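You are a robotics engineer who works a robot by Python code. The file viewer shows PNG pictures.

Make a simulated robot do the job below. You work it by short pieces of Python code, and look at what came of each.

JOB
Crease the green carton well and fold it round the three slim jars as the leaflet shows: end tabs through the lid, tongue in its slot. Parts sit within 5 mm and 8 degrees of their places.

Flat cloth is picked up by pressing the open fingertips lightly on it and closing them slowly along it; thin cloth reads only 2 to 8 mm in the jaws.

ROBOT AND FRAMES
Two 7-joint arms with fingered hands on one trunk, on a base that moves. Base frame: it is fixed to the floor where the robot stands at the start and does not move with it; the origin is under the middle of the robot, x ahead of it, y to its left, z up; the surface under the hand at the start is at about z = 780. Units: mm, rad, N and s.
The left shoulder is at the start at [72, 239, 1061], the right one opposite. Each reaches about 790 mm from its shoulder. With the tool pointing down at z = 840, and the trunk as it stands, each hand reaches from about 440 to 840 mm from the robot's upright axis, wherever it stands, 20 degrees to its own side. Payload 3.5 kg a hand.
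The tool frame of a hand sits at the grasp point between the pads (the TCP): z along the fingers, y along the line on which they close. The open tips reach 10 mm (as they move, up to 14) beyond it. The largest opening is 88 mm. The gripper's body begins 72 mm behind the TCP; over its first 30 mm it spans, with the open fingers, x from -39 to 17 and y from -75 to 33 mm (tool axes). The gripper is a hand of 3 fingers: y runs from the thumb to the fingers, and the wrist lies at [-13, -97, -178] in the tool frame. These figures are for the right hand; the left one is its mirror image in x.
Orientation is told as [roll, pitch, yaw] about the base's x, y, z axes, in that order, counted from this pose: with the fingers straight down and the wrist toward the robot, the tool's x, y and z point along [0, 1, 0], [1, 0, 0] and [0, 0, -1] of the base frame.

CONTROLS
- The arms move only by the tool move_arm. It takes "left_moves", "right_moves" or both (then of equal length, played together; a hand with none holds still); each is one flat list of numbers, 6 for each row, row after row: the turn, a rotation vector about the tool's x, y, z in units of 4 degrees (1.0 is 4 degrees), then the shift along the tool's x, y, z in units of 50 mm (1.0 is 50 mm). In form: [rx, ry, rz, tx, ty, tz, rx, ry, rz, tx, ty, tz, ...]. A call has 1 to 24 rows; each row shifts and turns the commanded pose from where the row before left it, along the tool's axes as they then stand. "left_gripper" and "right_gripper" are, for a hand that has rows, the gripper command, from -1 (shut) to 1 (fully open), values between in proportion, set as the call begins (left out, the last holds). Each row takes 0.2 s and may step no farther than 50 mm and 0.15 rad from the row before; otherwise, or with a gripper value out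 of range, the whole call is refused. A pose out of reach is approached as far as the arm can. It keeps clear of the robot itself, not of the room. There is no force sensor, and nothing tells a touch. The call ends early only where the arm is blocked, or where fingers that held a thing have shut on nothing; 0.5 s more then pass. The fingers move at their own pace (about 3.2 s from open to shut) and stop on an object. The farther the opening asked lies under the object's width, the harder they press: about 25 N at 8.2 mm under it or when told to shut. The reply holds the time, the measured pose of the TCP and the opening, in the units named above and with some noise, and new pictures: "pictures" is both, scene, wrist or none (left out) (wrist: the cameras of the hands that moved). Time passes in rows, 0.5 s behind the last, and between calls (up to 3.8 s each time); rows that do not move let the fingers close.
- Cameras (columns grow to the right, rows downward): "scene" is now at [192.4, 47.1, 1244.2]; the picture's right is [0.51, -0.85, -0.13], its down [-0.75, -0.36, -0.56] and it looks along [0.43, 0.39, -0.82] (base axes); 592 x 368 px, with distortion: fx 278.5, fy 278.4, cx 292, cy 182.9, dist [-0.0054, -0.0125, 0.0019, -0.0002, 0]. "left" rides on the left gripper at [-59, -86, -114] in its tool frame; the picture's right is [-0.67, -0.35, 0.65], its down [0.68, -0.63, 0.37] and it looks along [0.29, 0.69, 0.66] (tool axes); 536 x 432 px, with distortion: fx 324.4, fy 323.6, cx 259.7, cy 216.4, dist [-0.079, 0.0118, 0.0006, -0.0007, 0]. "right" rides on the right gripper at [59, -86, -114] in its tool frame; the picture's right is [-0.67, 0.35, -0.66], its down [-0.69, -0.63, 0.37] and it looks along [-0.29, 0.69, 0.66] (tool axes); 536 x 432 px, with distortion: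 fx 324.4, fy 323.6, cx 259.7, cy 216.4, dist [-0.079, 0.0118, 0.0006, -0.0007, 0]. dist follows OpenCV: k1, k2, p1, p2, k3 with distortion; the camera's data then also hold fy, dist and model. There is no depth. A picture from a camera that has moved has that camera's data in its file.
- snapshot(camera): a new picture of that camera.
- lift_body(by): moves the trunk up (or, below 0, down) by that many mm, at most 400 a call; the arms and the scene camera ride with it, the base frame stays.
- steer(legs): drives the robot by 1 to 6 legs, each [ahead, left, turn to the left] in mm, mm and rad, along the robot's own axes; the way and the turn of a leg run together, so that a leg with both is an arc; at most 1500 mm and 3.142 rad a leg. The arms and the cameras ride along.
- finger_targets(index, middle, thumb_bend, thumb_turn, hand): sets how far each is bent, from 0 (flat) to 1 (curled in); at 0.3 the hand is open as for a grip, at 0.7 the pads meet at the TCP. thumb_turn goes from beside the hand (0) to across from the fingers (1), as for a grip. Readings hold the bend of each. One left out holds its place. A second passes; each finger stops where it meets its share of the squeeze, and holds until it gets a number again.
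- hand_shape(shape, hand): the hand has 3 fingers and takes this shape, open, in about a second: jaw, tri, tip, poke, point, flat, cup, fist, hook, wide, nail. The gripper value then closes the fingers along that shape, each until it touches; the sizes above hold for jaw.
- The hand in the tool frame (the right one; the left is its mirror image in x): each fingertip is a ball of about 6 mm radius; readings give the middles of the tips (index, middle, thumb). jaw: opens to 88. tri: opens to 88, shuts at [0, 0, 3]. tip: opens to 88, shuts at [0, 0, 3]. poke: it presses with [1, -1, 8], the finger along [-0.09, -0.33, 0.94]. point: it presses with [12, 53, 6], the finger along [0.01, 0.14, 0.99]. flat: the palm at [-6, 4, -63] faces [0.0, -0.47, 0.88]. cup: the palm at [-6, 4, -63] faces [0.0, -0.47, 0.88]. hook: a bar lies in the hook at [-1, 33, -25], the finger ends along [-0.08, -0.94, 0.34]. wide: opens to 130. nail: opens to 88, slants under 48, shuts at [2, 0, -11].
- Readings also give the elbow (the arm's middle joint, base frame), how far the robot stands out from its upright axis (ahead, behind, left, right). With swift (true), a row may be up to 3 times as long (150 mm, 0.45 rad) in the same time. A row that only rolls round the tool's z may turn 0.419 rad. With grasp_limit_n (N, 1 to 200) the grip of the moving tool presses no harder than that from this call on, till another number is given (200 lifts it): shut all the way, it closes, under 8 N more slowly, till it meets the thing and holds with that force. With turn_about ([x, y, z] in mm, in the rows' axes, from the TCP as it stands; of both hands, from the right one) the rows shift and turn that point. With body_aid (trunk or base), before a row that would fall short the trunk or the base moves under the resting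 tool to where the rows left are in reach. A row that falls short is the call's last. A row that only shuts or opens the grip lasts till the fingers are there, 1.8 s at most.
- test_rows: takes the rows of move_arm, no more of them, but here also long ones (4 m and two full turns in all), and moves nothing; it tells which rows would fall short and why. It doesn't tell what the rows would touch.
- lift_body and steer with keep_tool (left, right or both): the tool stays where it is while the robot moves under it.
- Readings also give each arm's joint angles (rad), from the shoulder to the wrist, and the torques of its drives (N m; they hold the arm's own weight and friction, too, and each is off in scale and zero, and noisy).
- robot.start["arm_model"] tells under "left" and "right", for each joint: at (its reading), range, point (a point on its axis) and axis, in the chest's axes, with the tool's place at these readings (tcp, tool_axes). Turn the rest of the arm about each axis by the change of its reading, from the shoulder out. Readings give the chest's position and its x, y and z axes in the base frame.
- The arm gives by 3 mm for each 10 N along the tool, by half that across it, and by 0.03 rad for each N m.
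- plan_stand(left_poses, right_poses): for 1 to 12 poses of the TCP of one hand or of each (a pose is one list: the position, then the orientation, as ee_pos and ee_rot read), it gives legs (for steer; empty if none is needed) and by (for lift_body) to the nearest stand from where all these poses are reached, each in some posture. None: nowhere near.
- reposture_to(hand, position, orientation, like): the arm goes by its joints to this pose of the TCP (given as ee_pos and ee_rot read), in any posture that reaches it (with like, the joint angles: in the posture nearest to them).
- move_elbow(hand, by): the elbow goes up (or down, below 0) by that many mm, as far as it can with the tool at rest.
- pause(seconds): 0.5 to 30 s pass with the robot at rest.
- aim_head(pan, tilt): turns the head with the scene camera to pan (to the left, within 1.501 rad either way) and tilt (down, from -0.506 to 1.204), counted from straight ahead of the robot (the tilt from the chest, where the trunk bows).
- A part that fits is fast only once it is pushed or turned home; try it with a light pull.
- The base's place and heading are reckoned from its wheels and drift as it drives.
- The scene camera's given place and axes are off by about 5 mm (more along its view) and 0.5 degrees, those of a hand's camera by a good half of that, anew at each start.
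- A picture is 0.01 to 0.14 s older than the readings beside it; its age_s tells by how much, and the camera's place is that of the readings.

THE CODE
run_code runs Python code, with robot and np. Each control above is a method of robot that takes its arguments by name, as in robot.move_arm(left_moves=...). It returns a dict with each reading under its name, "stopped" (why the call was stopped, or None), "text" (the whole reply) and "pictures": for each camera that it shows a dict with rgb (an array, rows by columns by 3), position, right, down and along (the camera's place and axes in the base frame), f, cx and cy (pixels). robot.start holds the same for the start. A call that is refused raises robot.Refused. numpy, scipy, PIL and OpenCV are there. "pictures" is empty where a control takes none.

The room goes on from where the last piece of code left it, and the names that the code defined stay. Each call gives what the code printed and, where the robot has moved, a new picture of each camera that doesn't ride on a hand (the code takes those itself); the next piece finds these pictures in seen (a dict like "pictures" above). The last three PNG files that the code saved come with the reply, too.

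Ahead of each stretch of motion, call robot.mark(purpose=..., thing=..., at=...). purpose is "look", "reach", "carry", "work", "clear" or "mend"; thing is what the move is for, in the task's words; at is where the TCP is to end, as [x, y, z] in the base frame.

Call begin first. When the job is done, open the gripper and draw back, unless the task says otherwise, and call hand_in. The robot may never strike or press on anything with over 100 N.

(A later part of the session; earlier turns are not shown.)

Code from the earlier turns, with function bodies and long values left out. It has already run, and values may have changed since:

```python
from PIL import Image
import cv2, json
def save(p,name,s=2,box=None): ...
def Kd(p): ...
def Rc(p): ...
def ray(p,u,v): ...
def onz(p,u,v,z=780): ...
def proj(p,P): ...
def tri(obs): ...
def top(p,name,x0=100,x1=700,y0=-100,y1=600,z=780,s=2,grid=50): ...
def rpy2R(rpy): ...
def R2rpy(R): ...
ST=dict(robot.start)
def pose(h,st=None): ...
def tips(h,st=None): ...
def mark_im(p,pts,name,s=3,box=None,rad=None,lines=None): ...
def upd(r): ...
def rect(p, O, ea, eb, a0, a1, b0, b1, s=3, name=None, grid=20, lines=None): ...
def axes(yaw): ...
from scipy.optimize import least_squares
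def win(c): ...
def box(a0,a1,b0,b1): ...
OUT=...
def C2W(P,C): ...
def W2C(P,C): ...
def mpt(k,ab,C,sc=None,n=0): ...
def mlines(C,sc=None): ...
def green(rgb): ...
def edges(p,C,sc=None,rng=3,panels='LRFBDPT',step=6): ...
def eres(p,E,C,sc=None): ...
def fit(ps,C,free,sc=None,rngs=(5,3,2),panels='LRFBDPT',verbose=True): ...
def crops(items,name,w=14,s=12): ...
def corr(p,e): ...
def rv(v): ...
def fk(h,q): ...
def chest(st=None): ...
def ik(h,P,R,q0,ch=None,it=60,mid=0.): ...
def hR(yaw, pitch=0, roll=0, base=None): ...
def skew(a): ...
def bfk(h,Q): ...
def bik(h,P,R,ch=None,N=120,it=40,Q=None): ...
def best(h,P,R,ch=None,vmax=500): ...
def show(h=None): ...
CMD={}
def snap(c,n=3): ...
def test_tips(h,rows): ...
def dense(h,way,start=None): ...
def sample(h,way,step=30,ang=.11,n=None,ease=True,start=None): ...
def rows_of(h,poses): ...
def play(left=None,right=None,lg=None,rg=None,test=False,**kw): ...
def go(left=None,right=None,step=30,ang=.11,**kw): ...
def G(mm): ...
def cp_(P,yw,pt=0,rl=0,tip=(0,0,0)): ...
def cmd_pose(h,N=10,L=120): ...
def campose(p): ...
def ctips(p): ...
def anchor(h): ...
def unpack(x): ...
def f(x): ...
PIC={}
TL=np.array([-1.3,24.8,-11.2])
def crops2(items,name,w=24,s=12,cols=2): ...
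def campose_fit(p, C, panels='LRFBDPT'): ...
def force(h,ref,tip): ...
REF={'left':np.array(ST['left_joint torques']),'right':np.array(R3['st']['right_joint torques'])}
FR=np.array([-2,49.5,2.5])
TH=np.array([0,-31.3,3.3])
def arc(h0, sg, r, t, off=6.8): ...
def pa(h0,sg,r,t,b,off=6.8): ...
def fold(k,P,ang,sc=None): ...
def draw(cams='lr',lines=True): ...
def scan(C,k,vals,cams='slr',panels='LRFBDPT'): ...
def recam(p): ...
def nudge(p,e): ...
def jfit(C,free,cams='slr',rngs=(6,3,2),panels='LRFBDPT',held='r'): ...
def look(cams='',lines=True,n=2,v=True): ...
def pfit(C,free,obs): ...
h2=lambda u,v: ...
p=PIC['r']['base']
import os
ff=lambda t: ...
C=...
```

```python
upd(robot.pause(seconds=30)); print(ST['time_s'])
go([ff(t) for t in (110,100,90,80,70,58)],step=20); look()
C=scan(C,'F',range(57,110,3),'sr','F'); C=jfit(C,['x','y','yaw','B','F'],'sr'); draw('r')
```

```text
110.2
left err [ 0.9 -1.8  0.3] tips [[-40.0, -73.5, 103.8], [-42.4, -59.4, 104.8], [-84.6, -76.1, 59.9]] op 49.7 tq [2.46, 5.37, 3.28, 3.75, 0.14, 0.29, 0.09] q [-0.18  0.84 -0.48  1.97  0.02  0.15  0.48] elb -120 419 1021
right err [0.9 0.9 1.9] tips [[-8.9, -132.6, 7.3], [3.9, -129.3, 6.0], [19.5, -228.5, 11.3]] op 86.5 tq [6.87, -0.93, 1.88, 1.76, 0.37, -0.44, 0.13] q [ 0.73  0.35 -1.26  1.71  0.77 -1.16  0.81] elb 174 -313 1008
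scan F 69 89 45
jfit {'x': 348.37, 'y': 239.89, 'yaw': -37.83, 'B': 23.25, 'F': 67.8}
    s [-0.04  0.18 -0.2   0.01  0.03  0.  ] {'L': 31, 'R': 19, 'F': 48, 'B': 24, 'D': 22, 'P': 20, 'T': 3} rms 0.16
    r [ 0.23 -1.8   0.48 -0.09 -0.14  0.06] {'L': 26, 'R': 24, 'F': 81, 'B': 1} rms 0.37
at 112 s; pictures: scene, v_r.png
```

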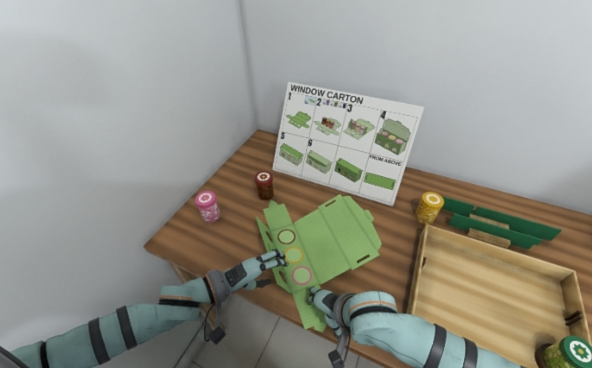

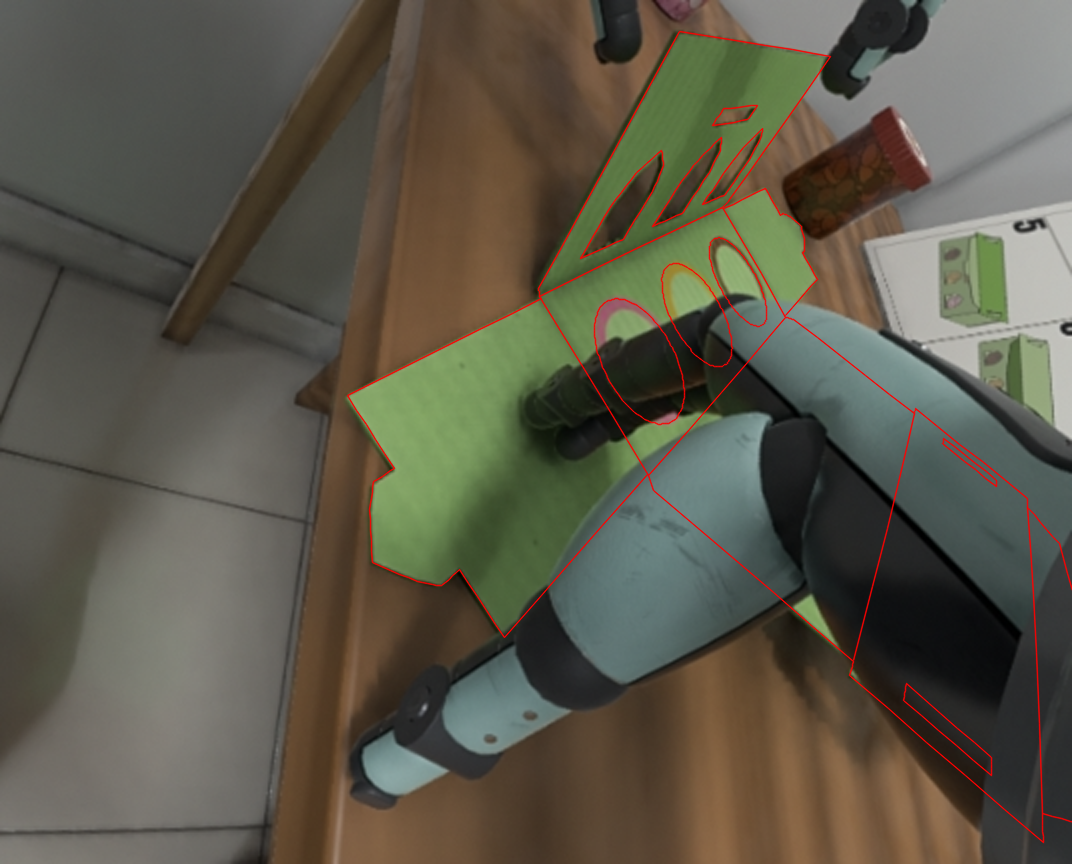

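```python
robot.mark(purpose='reach',thing='tongue of the green carton',at=list(cp_((234,0,5),8,0,tip=TL)[0]))
wl=[cp_((-84,-70,105),12,40,tip=TH),cp_((40,-20,140),10,15),cp_((120,0,130),8,5)]
if go(wl,test=True):
    go(wl)
    upd(robot.lift_body(by=-140,keep_tool='both')); print(ST['chest position'])
    upd(robot.hand_shape(shape='nail',hand='left'))
    old=dict(CMD); anchor('left');anchor('right'); print([CMD[h][0]-old[h][0] for h in old])
    look(); C=jfit(C,['x','y','yaw','B','F'],'slr'); draw('sl')
    go([cp_((240,0,110),8,0,tip=TL),cp_((236,0,60),8,0,tip=TL),cp_((240,0,4),8,-5,tip=TL)],test=True)
```

```text
10 rows: ['every row is in reach']
[-37.5, -36.6, 1083.8]
[array([1.35, 0.33, 0.59]), array([ 1.91, -0.97, -0.92])]
left err [ 0.5 -3.1 -0.7] tips [[168.7, 3.8, 131.8], [113.9, 3.2, 167.7], [71.8, -9.0, 124.8]] op 86.0 tq [11.63, 4.27, 6.19, -0.15, -0.1, 0.19, 0.08] q [ 1.41  1.1  -1.07  1.94  1.49 -1.11  0.82] elb 217 419 1071
right err [-0.5 -0.6  3.2] tips [[-8.6, -134.5, 7.6], [4.0, -130.5, 6.3], [24.5, -228.8, 11.8]] op 86.5 tq [7.14, 0.42, 2.97, 1.57, 0.28, -0.32, 0.15] q [ 1.01  0.4  -1.08  2.18  1.12 -1.78  1.22] elb 255 -303 886
jfit {'x': 348.53, 'y': 240.35, 'yaw': -37.75, 'B': 22.86, 'F': 67.75}
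    s [-0.14  0.01  0.39  0.01 -0.   -0.01] {'L': 31, 'R': 19, 'F': 74, 'B': 24, 'D': 25, 'P': 15, 'T': 3} rms 0.23
    l [-0.06  0.41 -0.54 -0.01  0.05  0.02] {'B': 4, 'D': 22, 'P': 16, 'T': 3} rms 0.39
    r [ 1.2  -0.48  0.68 -0.07  0.    0.07] {'L': 25, 'R': 24, 'F': 82, 'B': 2} rms 0.49
8 rows: ['every row is in reach']
at 118 s; pictures: scene, v_s.png, v_l.png
```

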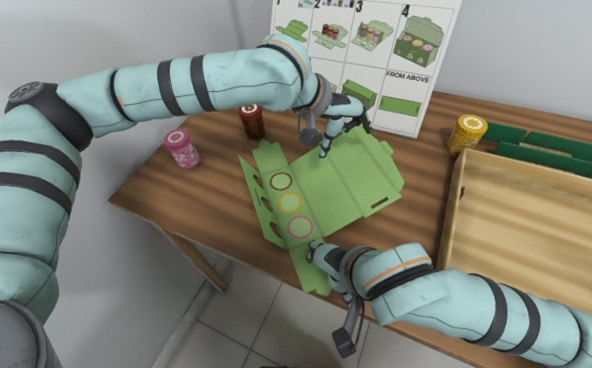

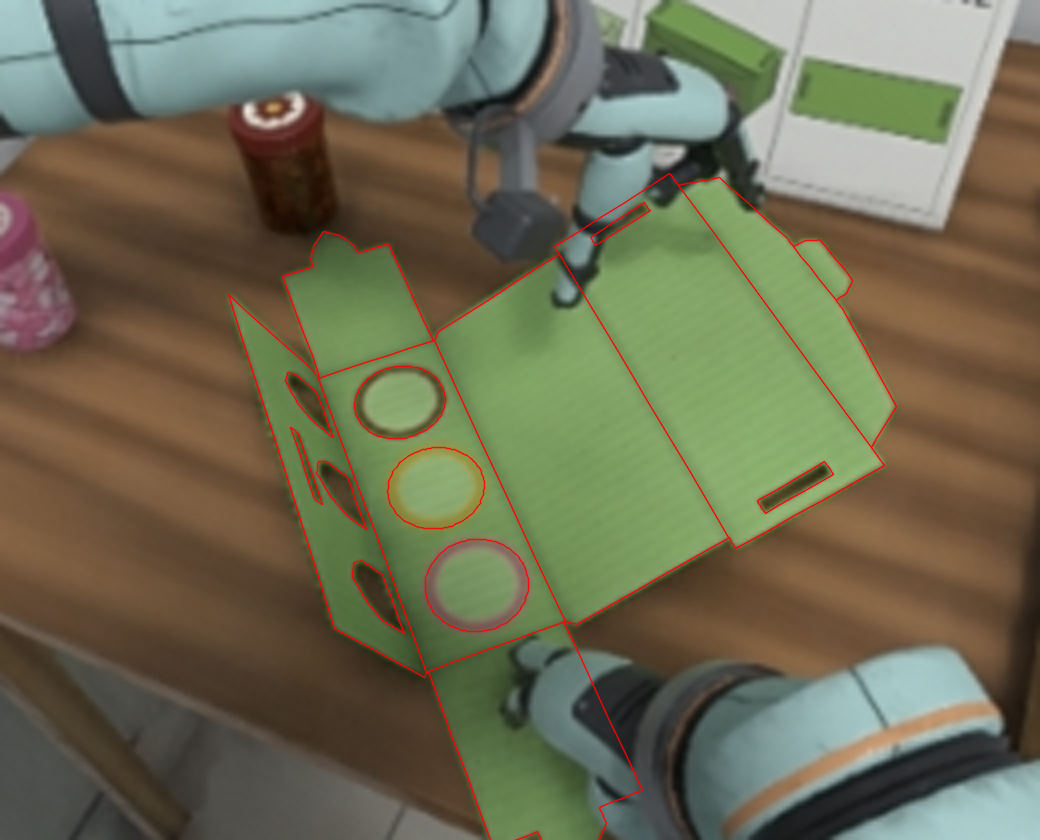

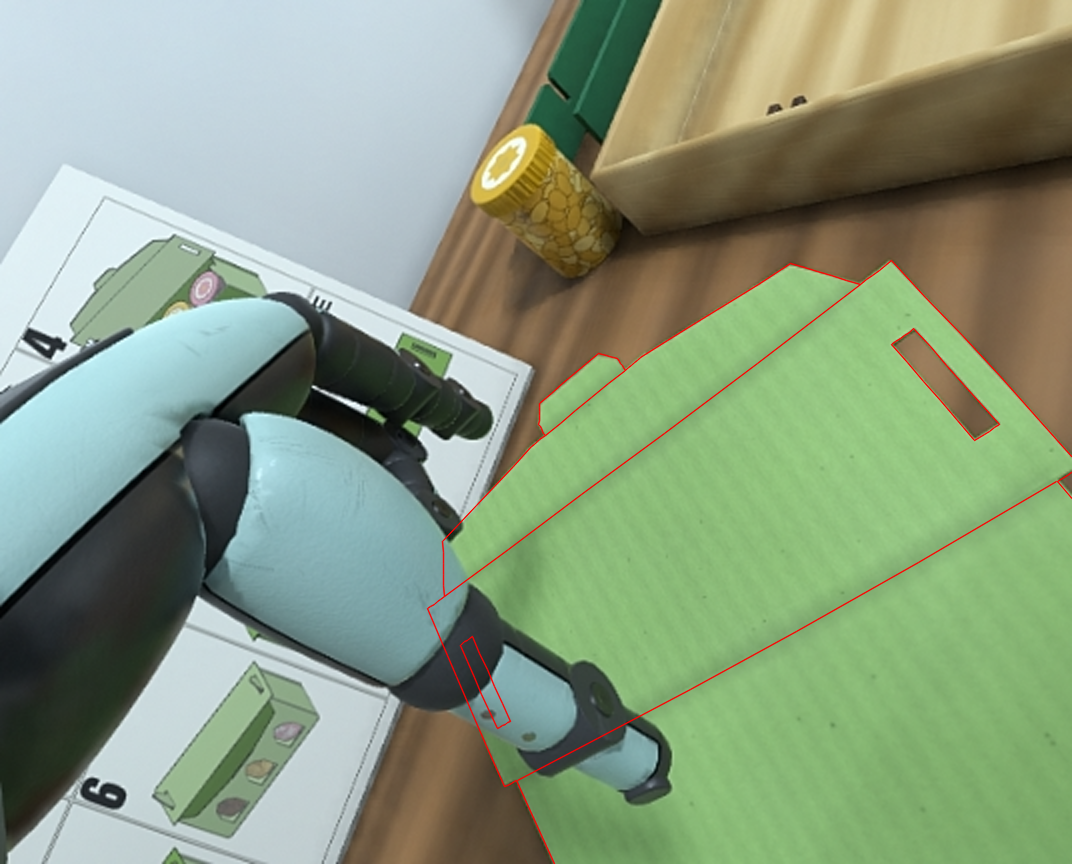

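```python
upd(robot.move_elbow(hand='right',by=90)); print(ST['right_elbow'])
old=dict(CMD); anchor('right'); print(CMD['right'][0]-old['right'][0])
def thumb_on(t,r=152):
    t=np.radians(t); return (32.5+r*np.cos(t)-7*np.sin(t)+49.7,0,r*np.sin(t)+7*np.cos(t)-.5)
go([cp_((228,0,112),8,0,tip=TL),cp_((237,0,100),8,0,tip=TL)],lg=G(38),n=10)
print(ST['left_fingertips'])
REF['left']=np.array(ST['left_joint torques'])
go([cp_((235,0,75),8,0,tip=TL),cp_(thumb_on(23.5),8,0,tip=TL)]+[cp_(thumb_on(t),8,0.5,tip=TL) for t in (18,12,6,2)],step=14)
go([cp_((234.3,0,5.3),8,1.5,tip=TL)],step=3)
look(); print(force('left',REF['left'],np.array([0,-25,-12])))
C=jfit(dict(C,B=0,P=13,T=12),['x','y','yaw','B','P','T'],'slr'); draw('sl')
```

```text
[348.6, -252.2, 965.7]
[0. 0. 0.]
[[-0.6, 25.0, -10.7], [6.9, -3.2, -39.4], [0.3, -25.9, -12.6]]
left err [-0.7 -1.5  3.1] tips [[233.5, -1.8, 8.1], [204.8, 2.4, 36.6], [182.8, -7.9, 8.4]] op 38.3 tq [12.45, 3.8, 4.42, 0.78, -0.03, 0.1, 0.1] q [ 1.33  0.68 -1.18  1.46  1.29 -0.98  0.67] elb 266 321 996
right err [ 0.5 -0.6  3.5] tips [[-7.5, -134.9, 8.0], [5.1, -131.0, 6.8], [25.2, -229.4, 12.0]] op 85.7 tq [9.3, 0.25, 3.69, 1.68, 0.49, -0.12, 0.23] q [ 1.31  0.52 -1.33  2.19  1.1  -1.52  1.4 ] elb 308 -305 966
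[-0.8   0.53  4.49]
jfit {'x': 348.77, 'y': 240.1, 'yaw': -37.85, 'B': 0.44, 'P': 14.8, 'T': 1.91}
    s [-0.    0.1   0.18 -0.    0.   -0.01] {'L': 11, 'R': 19, 'F': 74, 'B': 24, 'D': 23, 'P': 10, 'T': 3} rms 0.19
    l [-0.98 -0.2   2.02  0.01 -0.01 -0.02] {'D': 6, 'P': 12, 'T': 3} rms 0.40
    r [ 1.02 -0.37  0.24 -0.08  0.32  0.2 ] {'L': 24, 'R': 23, 'F': 81, 'B': 3, 'D': 16, 'P': 8} rms 0.38
at 125 s; pictures: scene, v_s.png, v_l.png
```

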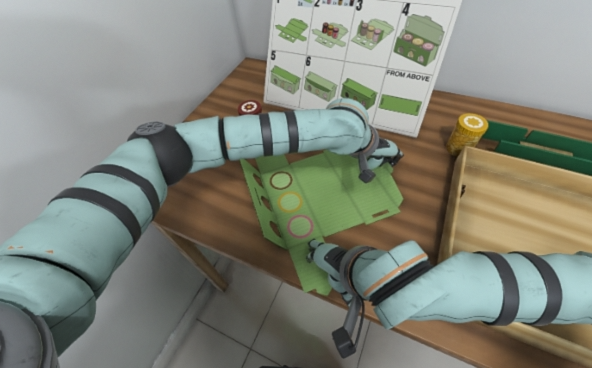

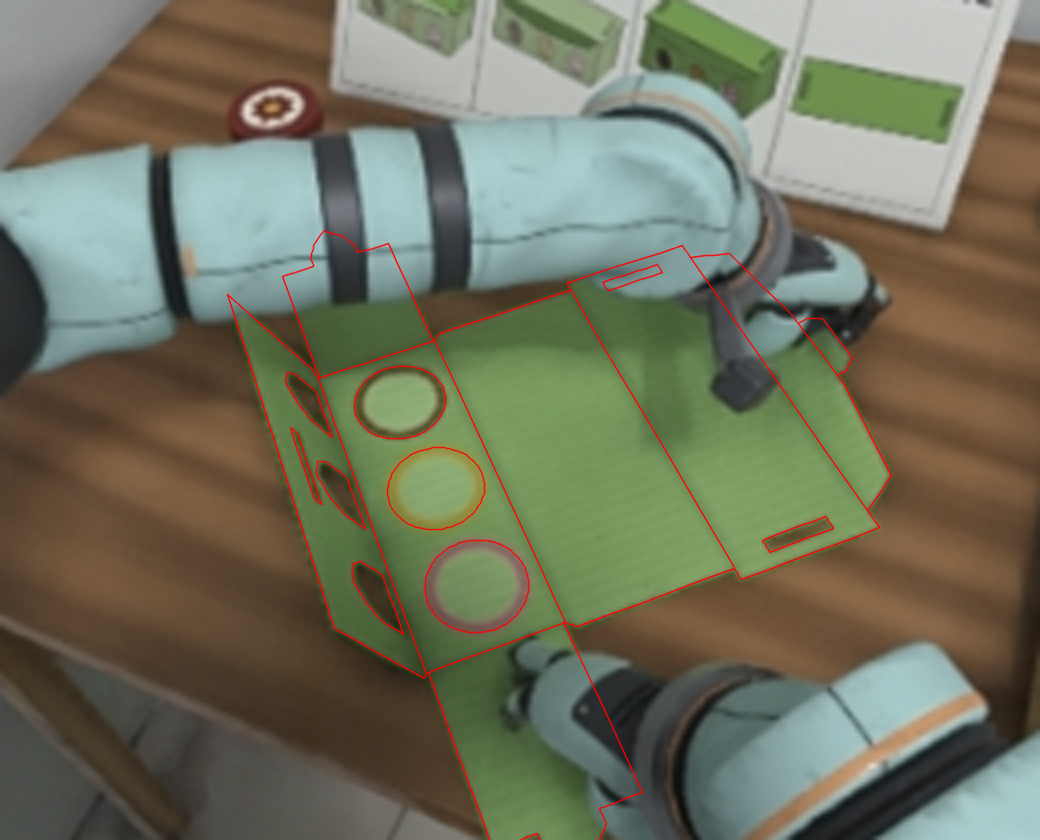

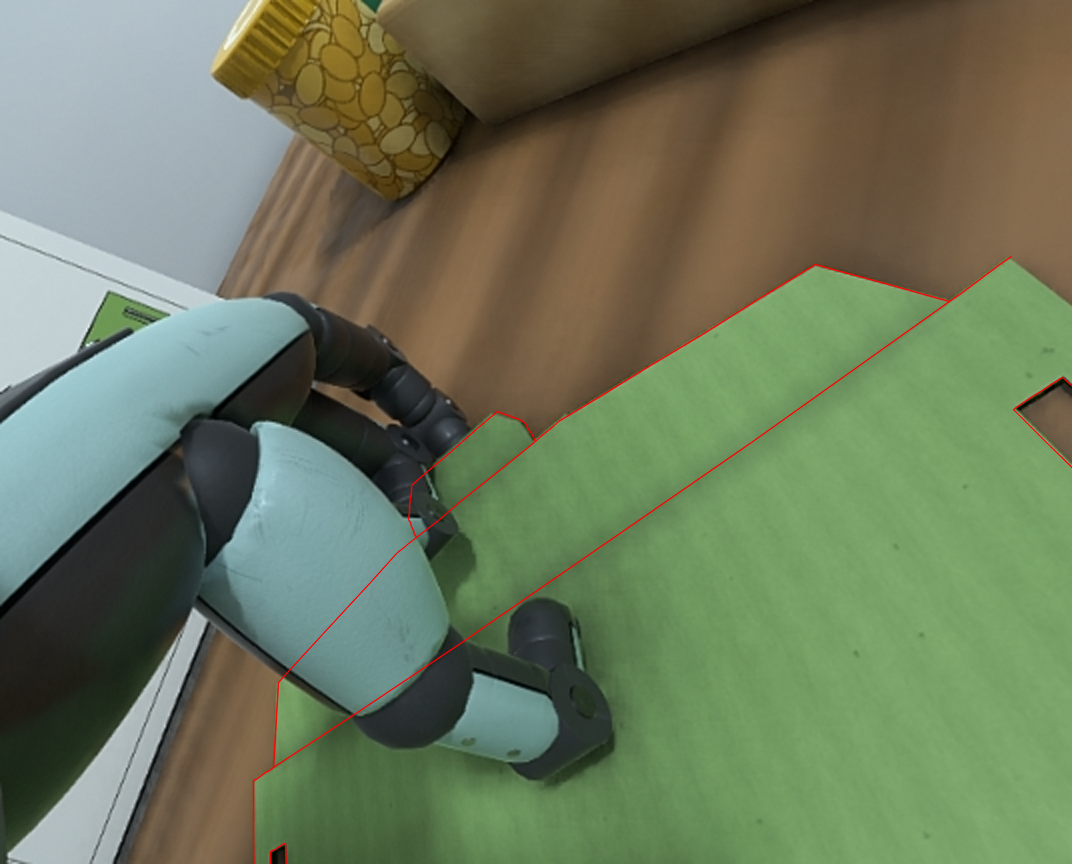

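```python
robot.mark(purpose='reach',thing='flap of the green carton',at=list(cp_((208,-40,3),90,-3,tip=FR)[0]))
wr=[cp_((4,-134,35),100,-3,tip=FR),cp_((60,-140,48),95,-3,tip=FR),cp_((195,-125,40),90,-3,tip=FR),cp_((208,-75,28),90,-3,tip=FR),cp_((207,-42,17),90,-3,tip=FR)]
if go(None,wr+[cp_((208,-42,1),90,-3,tip=FR)],test=True):
    go(None,wr,step=28); REF['right']=np.array(ST['right_joint torques'])
    robot.mark(purpose='work',thing='tongue of the green carton',at=list(cp_((208,-42,2),90,-3,tip=FR)[0]))
    go(None,[cp_((208,-42,1.5),90,-3,tip=FR)],step=4)
    look(); print(force('left',REF['left'],TL),force('right',REF['right'],FR))
    C=scan(dict(C,K=27,B=0,P=0),'T',range(30,85,5),'lr','T'); C=jfit(C,['x','y','yaw','K','P','T'],'slr'); draw('lr')
    crops2([(PIC['l'],250,240)],'a.png',60,8,1)
```

```text
12 rows: ['every row is in reach']
left err [-0.5 -1.4  2.9] tips [[235.1, -1.4, 8.2], [204.8, 3.6, 37.3], [184.0, -7.5, 7.9]] op 40.2 tq [11.5, 2.82, 4.29, 1.31, 0.07, 0.17, 0.08] q [ 1.33  0.68 -1.18  1.45  1.29 -0.98  0.66] elb 266 323 997
right err [0.1 0.6 4.6] tips [[202.2, -41.8, 8.1], [214.7, -42.0, 6.4], [205.9, -141.8, 11.9]] op 85.7 tq [8.28, 2.28, 3.02, 0.37, 0.18, -0.28, 0.13] q [ 1.29  0.74 -1.15  1.77  1.23 -1.23  1.  ] elb 297 -364 990
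[-2.98  1.13  5.63] [ 0.73 -7.14 14.75]
scan T 50 4 3
jfit {'x': 349.12, 'y': 240.05, 'yaw': -37.7, 'K': 24.93, 'P': -0.33, 'T': 76.18}
    s [ 0.22  0.09  0.   -0.01  0.    0.01] {'L': 5, 'R': 16, 'F': 19, 'B': 24, 'D': 23, 'P': 10, 'T': 1} rms 0.27
    l [-0.31  0.23  0.97  0.01 -0.01  0.02] {'D': 6, 'P': 9, 'T': 2} rms 0.22
    r [-1.3  -0.91 -0.1  -0.03  0.08 -0.06] {'B': 8, 'D': 25, 'P': 9, 'T': 1} rms 0.46
at 131 s; pictures: scene, v_l.png, v_r.png, a.png
```

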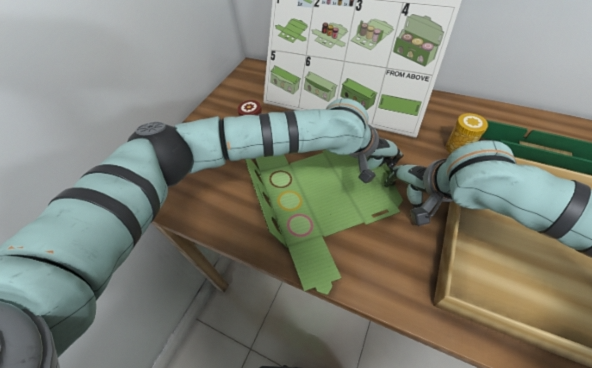

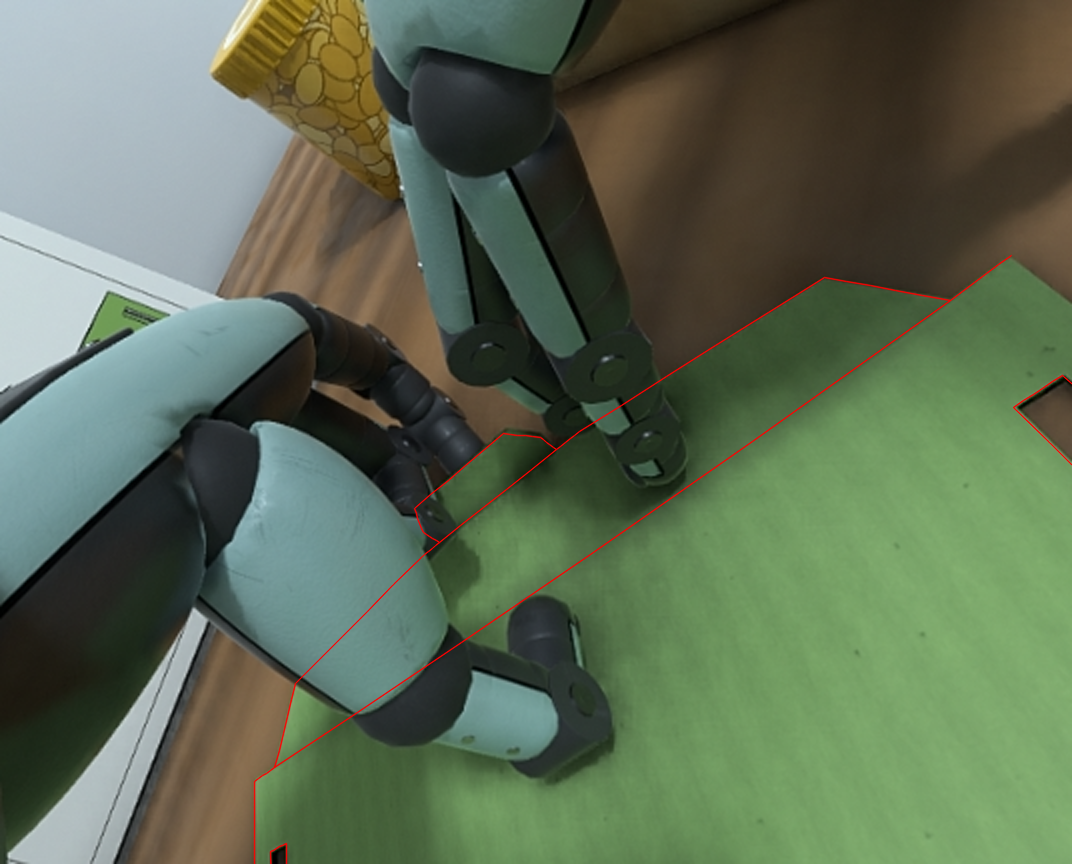

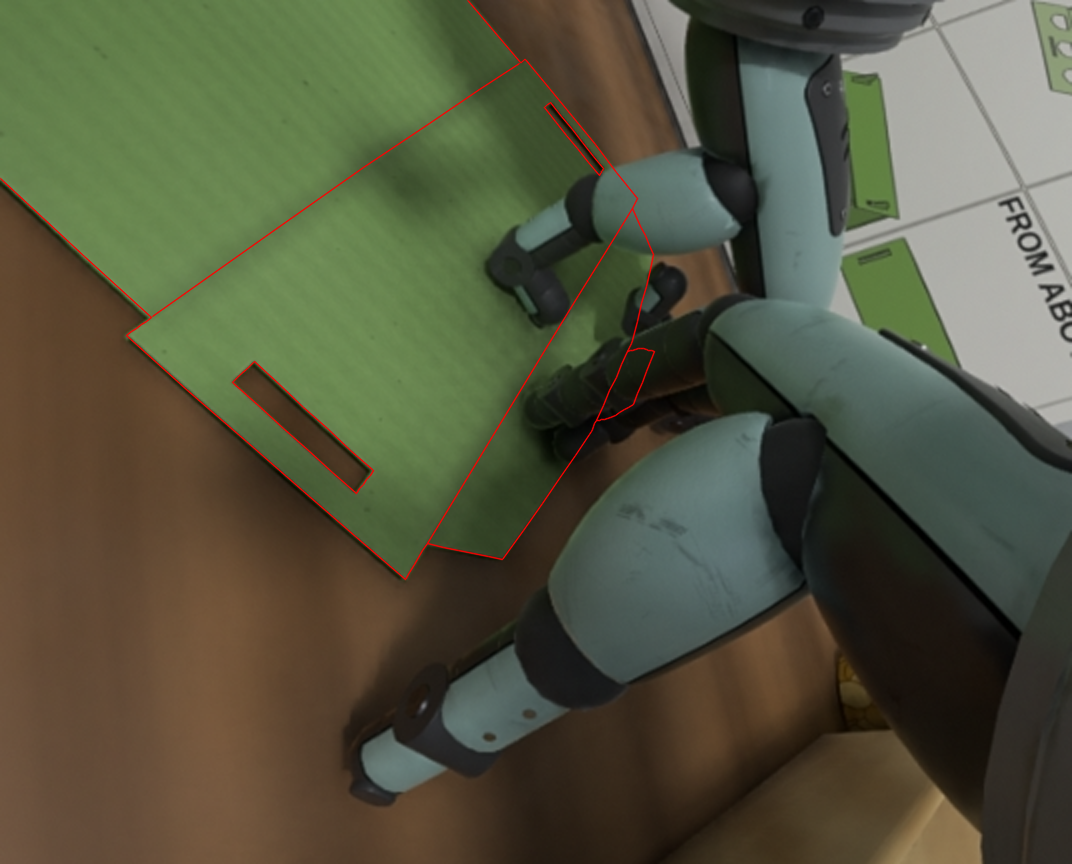

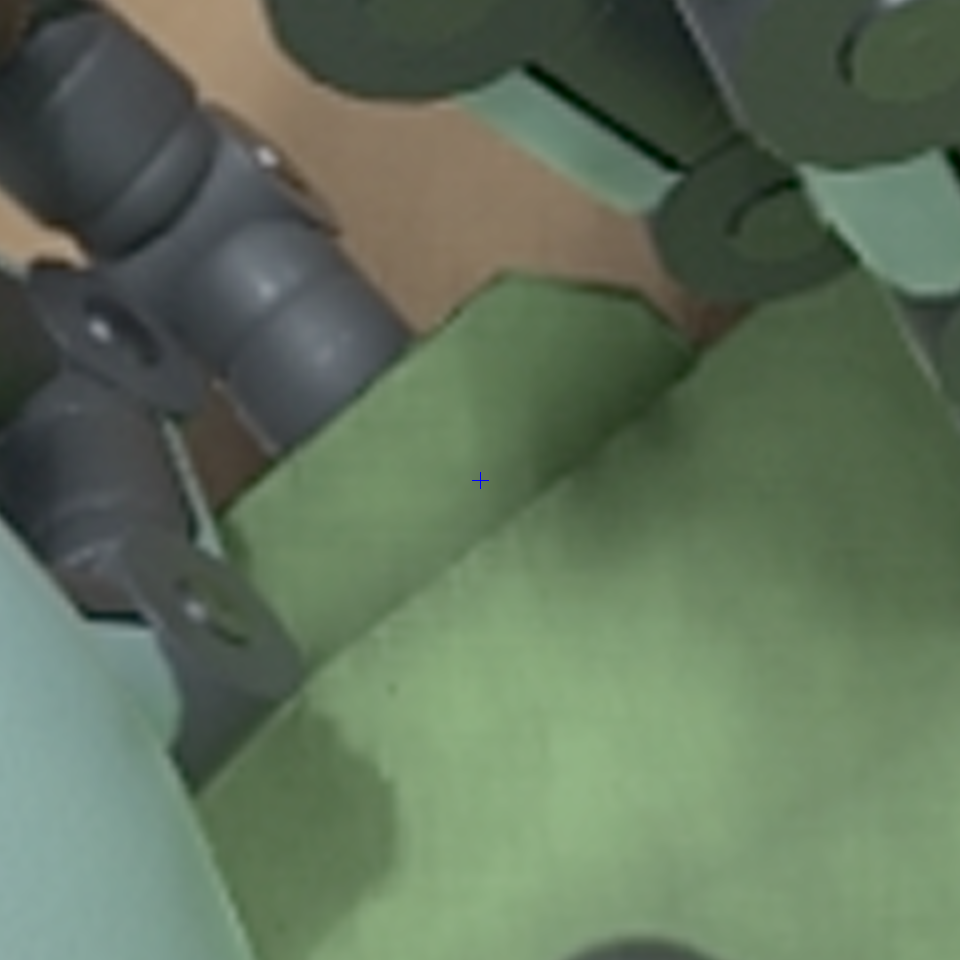

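```python
def zoom(p,P,name,w=50,s=9,hyp=None,lines=None):
    u,v=proj(p,P)[0]; M=np.array([[1/s,0,u-w],[0,1/s,v-w]],float)
    g=(255*(p['rgb']/255.)**.7).astype(np.uint8); im=cv2.warpAffine(g,M,(int(2*w*s),int(2*w*s)),flags=cv2.INTER_CUBIC|cv2.WARP_INVERSE_MAP)
    f=lambda X:np.round((proj(p,X)-[u-w,v-w])*s*16).astype(np.int32)
    cols=[(255,0,0),(0,0,255),(255,255,0),(255,0,255),(0,255,255)]
    if hyp:
        k,vals=hyp
        for t,col in zip(vals,cols):
            for L in OUT[k]: cv2.polylines(im,[f(mpt(k,L,dict(C,**{k:t})))],False,col,1,cv2.LINE_AA,4)
            cv2.putText(im,str(t),(5,20+20*list(vals).index(t)),0,.6,col,2)
    for L in (lines or []):
        q=f(L)
        if np.abs(q).max()<16*20000: cv2.polylines(im,[q],False,(255,0,0),1,cv2.LINE_AA,4)
    if name: Image.fromarray(im).save(name)
    return im
go([cp_((232,0,8),8,-2,tip=TL),cp_((229.5,0,9.3),8,-4,tip=TL),cp_((225.3,0,10.3),8,-5,tip=TL)],step=3)
look(n=4); print(force('left',REF['left'],TL),force('right',REF['right'],FR))
C=jfit(dict(C,T=112),['x','y','yaw','P'],'slr',panels='BDP')
zoom(PIC['l'],C2W((221,0,5),C),'a.png',55,9,('T',(90,105,120,135)));zoom(PIC['l'],C2W((221,0,5),C),'b.png',55,9)
```

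```text
left err [ 0.6 -3.6  0.7] tips [[227.1, -2.6, 9.9], [199.4, 1.5, 41.9], [176.1, -9.9, 16.8]] op 40.2 tq [14.4, 4.53, 5.78, 1.18, 0.12, 0.01, 0.08] q [ 1.39  0.67 -1.2   1.42  1.43 -1.1   0.66] elb 273 318 1006
right err [-1.   0.1  4.5] tips [[200.6, -43.0, 8.1], [213.4, -42.3, 6.8], [204.3, -142.9, 11.7]] op 86.4 tq [9.25, 2.33, 3.12, -0.18, 0.11, -0.49, 0.15] q [ 1.29  0.74 -1.15  1.77  1.23 -1.23  1.  ] elb 299 -368 991
[ 2.96  1.13 -1.16] [-0.21 -6.09 14.06]
jfit {'x': 346.81, 'y': 239.84, 'yaw': -36.83, 'P': -1.71}
    s [ 0.01  0.05  0.03  0.   -0.    0.  ] {'B': 24, 'D': 26, 'P': 9} rms 0.25
    l [ 0.53  0.44 -0.77 -0.08  0.04  0.02] {'D': 11, 'P': 8} rms 0.46
    r [-0.64 -0.81 -0.34 -0.11 -0.   -0.01] {'B': 8, 'D': 28, 'P': 10} rms 0.64
at 133 s; pictures: scene, a.png, b.png
```

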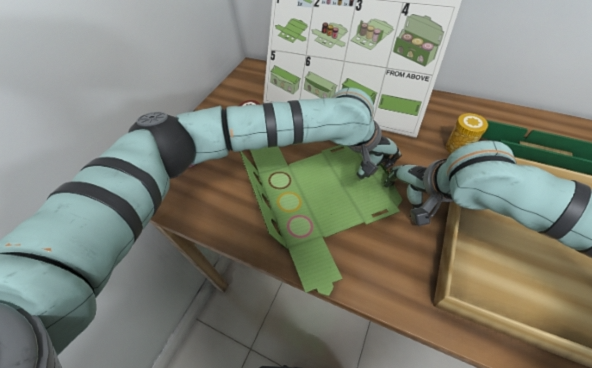

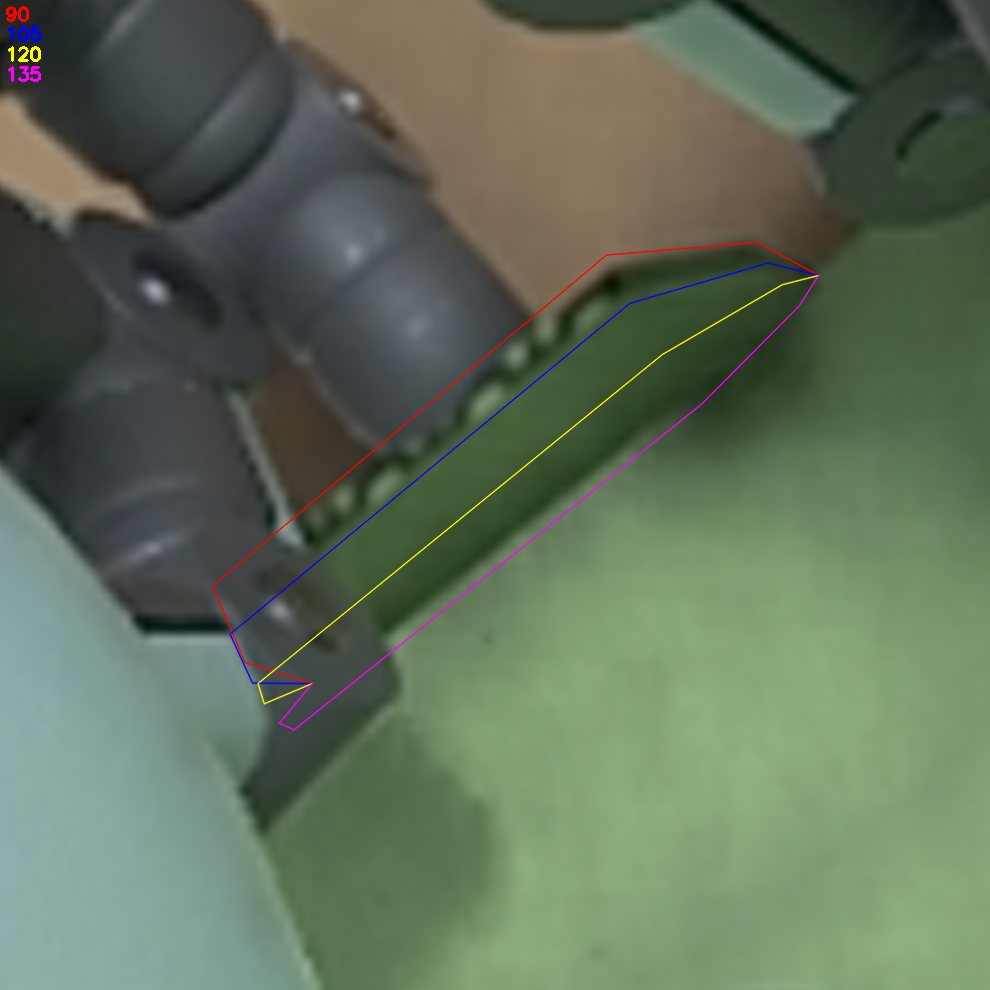

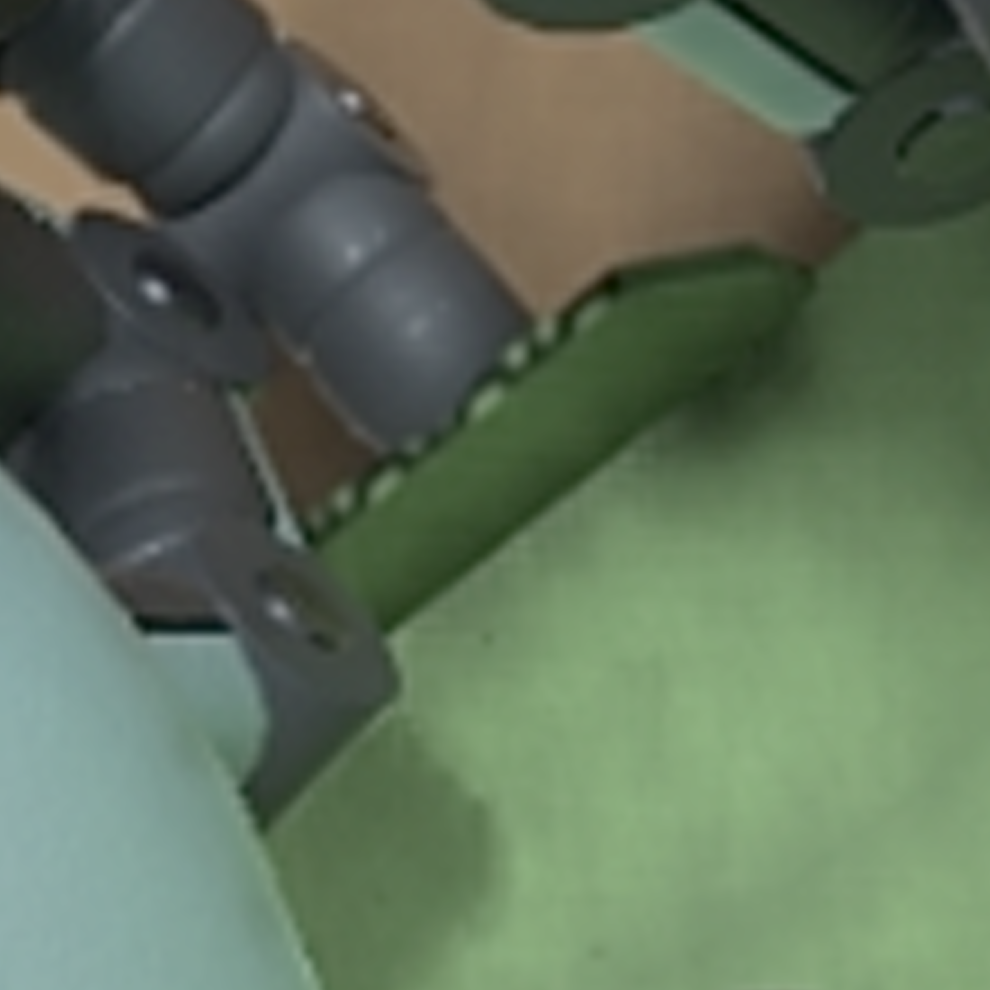

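```python
C['P']=0
go([cp_((223.5,0,12),8,-5,tip=TL),cp_((220.8,0,12),8,-5,tip=TL)],step=2.5)
look(n=4); print(force('left',REF['left'],TL),force('right',REF['right'],FR))
C=jfit(dict(C,T=118),['x','y','yaw'],'slr',panels='BDP')
zoom(PIC['l'],C2W((221,0,5),C),'a.png',55,9,('T',(90,105,120,135)));zoom(PIC['l'],C2W((221,0,5),C),'b.png',55,9)
```

```text
left err [-0.1 -2.7  0.3] tips [[219.2, -1.9, 12.8], [194.1, 2.3, 43.2], [170.8, -8.9, 18.0]] op 38.0 tq [13.23, 4.56, 5.21, 0.8, 0.11, -0.16, 0.08] q [ 1.38  0.69 -1.2   1.45  1.42 -1.1   0.68] elb 268 324 1007
right err [-1.   0.5  3.3] tips [[201.6, -44.1, 6.8], [214.8, -42.3, 5.3], [203.9, -144.1, 10.7]] op 86.4 tq [9.07, 3.32, 3.11, -0.99, -0.04, -0.69, 0.19] q [ 1.29  0.74 -1.15  1.77  1.23 -1.23  0.99] elb 297 -367 988
[2.98 0.77 0.59] [-1.37 -6.3  14.54]
jfit {'x': 345.1, 'y': 239.07, 'yaw': -36.17}
    s [ 0.07  0.   -0.07 -0.01  0.   -0.  ] {'B': 24, 'D': 25, 'P': 9} rms 0.23
    l [ 0.29  0.59 -1.11 -0.11  0.04 -0.08] {'D': 15, 'P': 7} rms 0.58
    r [-0.81 -0.6  -0.03 -0.1  -0.02  0.09] {'B': 8, 'D': 29, 'P': 11} rms 0.47
at 134 s; pictures: scene, a.png, b.png
```

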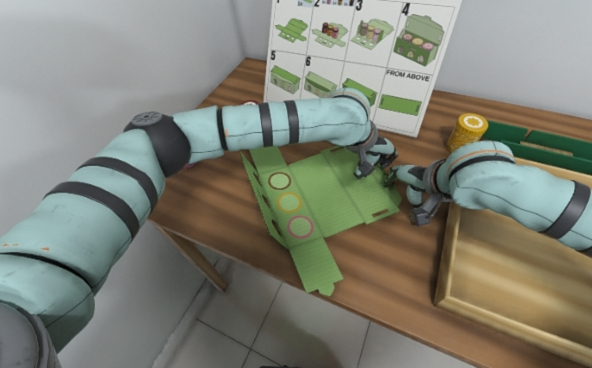

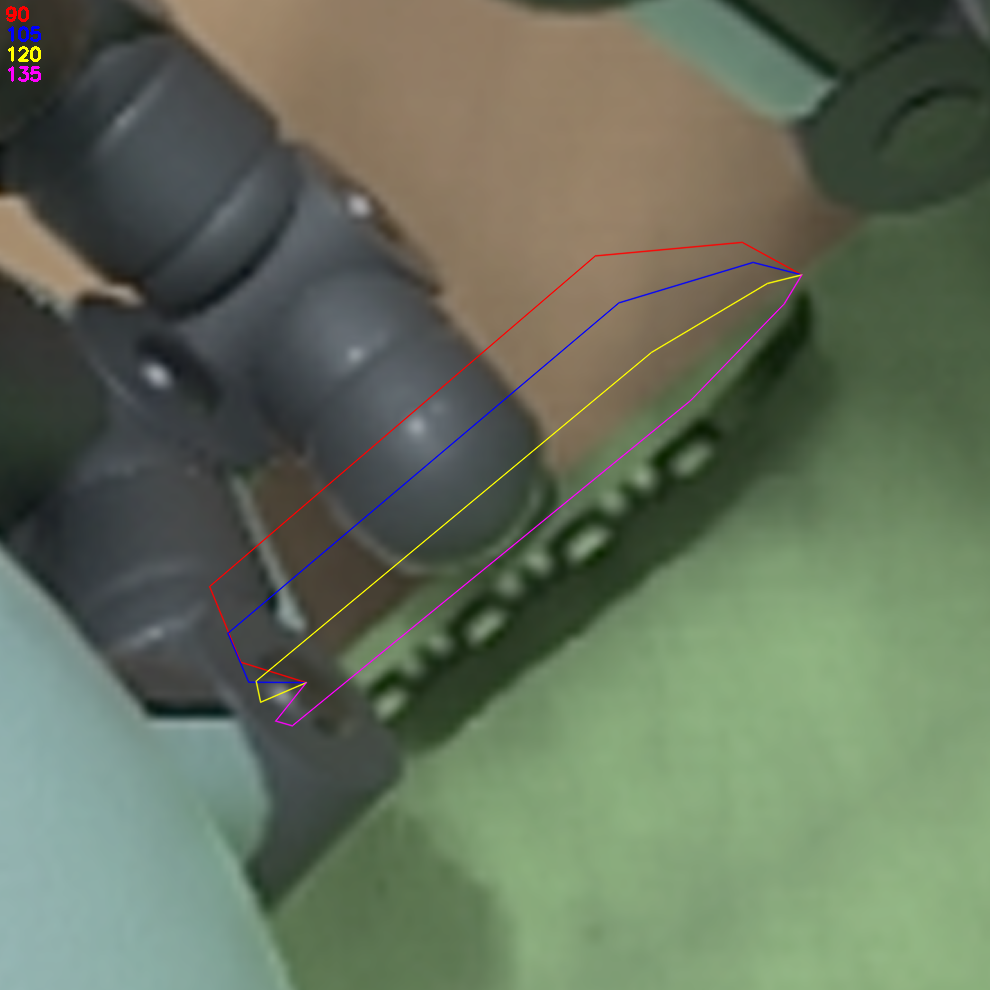

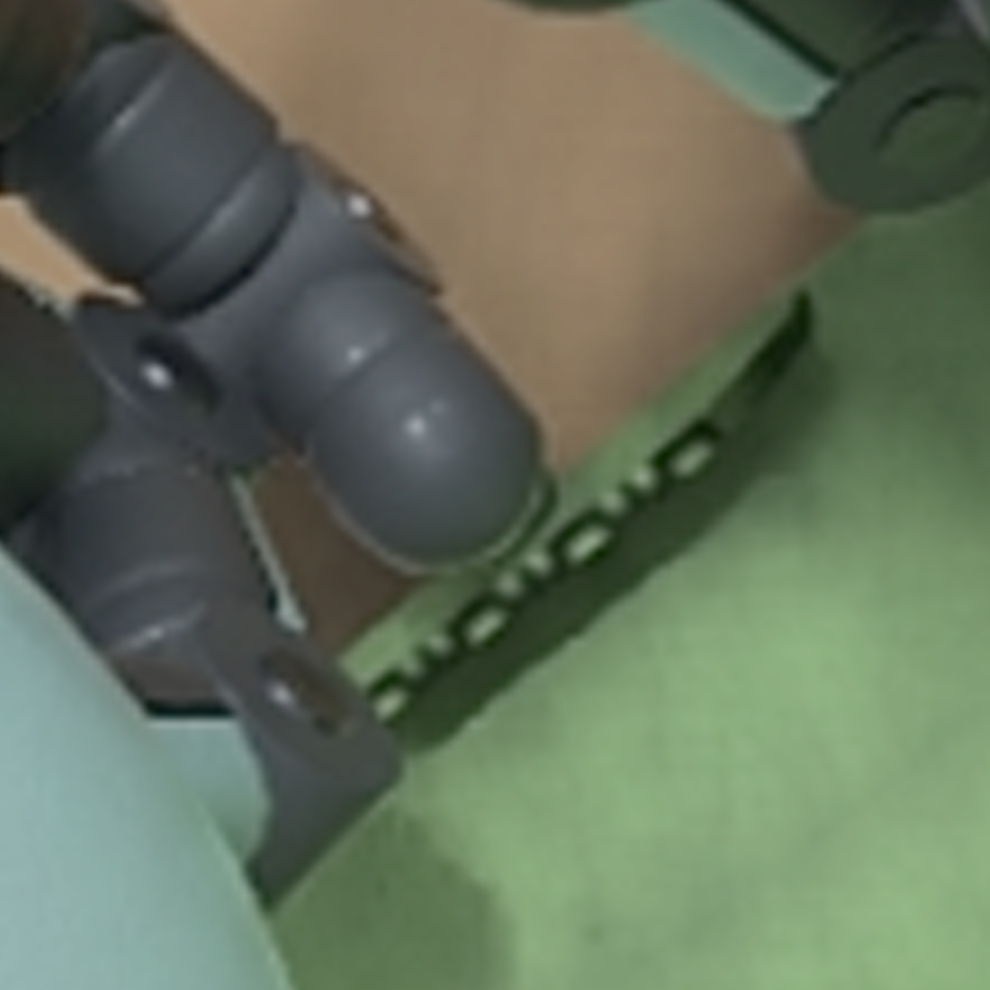

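```python
upd(robot.pause(seconds=1)); print(ST['time_s'])
go([cp_((226,0,13),7,-5,tip=TL),cp_((232,0,12),7,-5,tip=TL),cp_((237,0,11),7,-3,tip=TL)],step=5)
look(n=4)
C=jfit(dict(C,T=95),['x','y','yaw'],'slr',panels='BDP')
zoom(PIC['l'],C2W((221,0,5),C),'a.png',55,9,('T',(75,90,105,120)));zoom(PIC['l'],C2W((221,0,5),C),'b.png',55,9)
```

```text
135.1
left err [-1.3 -2.7 -0.4] tips [[235.4, -2.2, 9.9], [208.4, 1.8, 40.4], [185.5, -8.2, 14.5]] op 38.5 tq [14.04, 4.39, 5.92, 1.19, -0.1, 0.21, 0.12] q [ 1.38  0.66 -1.19  1.41  1.39 -1.06  0.66] elb 272 312 1006
right err [-0.7  1.2  4. ] tips [[202.3, -44.1, 7.5], [215.2, -44.2, 5.6], [203.4, -144.1, 11.3]] op 86.4 tq [8.53, 3.1, 2.44, -0.67, 0.27, -0.96, 0.15] q [ 1.29  0.74 -1.15  1.77  1.23 -1.23  0.99] elb 298 -364 991
jfit {'x': 345.83, 'y': 239.15, 'yaw': -36.27}
    s [ 0.09  0.02  0.02 -0.   -0.01 -0.  ] {'B': 24, 'D': 28, 'P': 9} rms 0.25
    l [ 0.08  0.45 -0.81 -0.01  0.02 -0.01] {'D': 5, 'P': 8} rms 0.26
    r [-0.67 -0.61 -0.1  -0.08  0.04  0.07] {'B': 8, 'D': 31, 'P': 14} rms 0.69
at 137 s; pictures: scene, a.png, b.png
```

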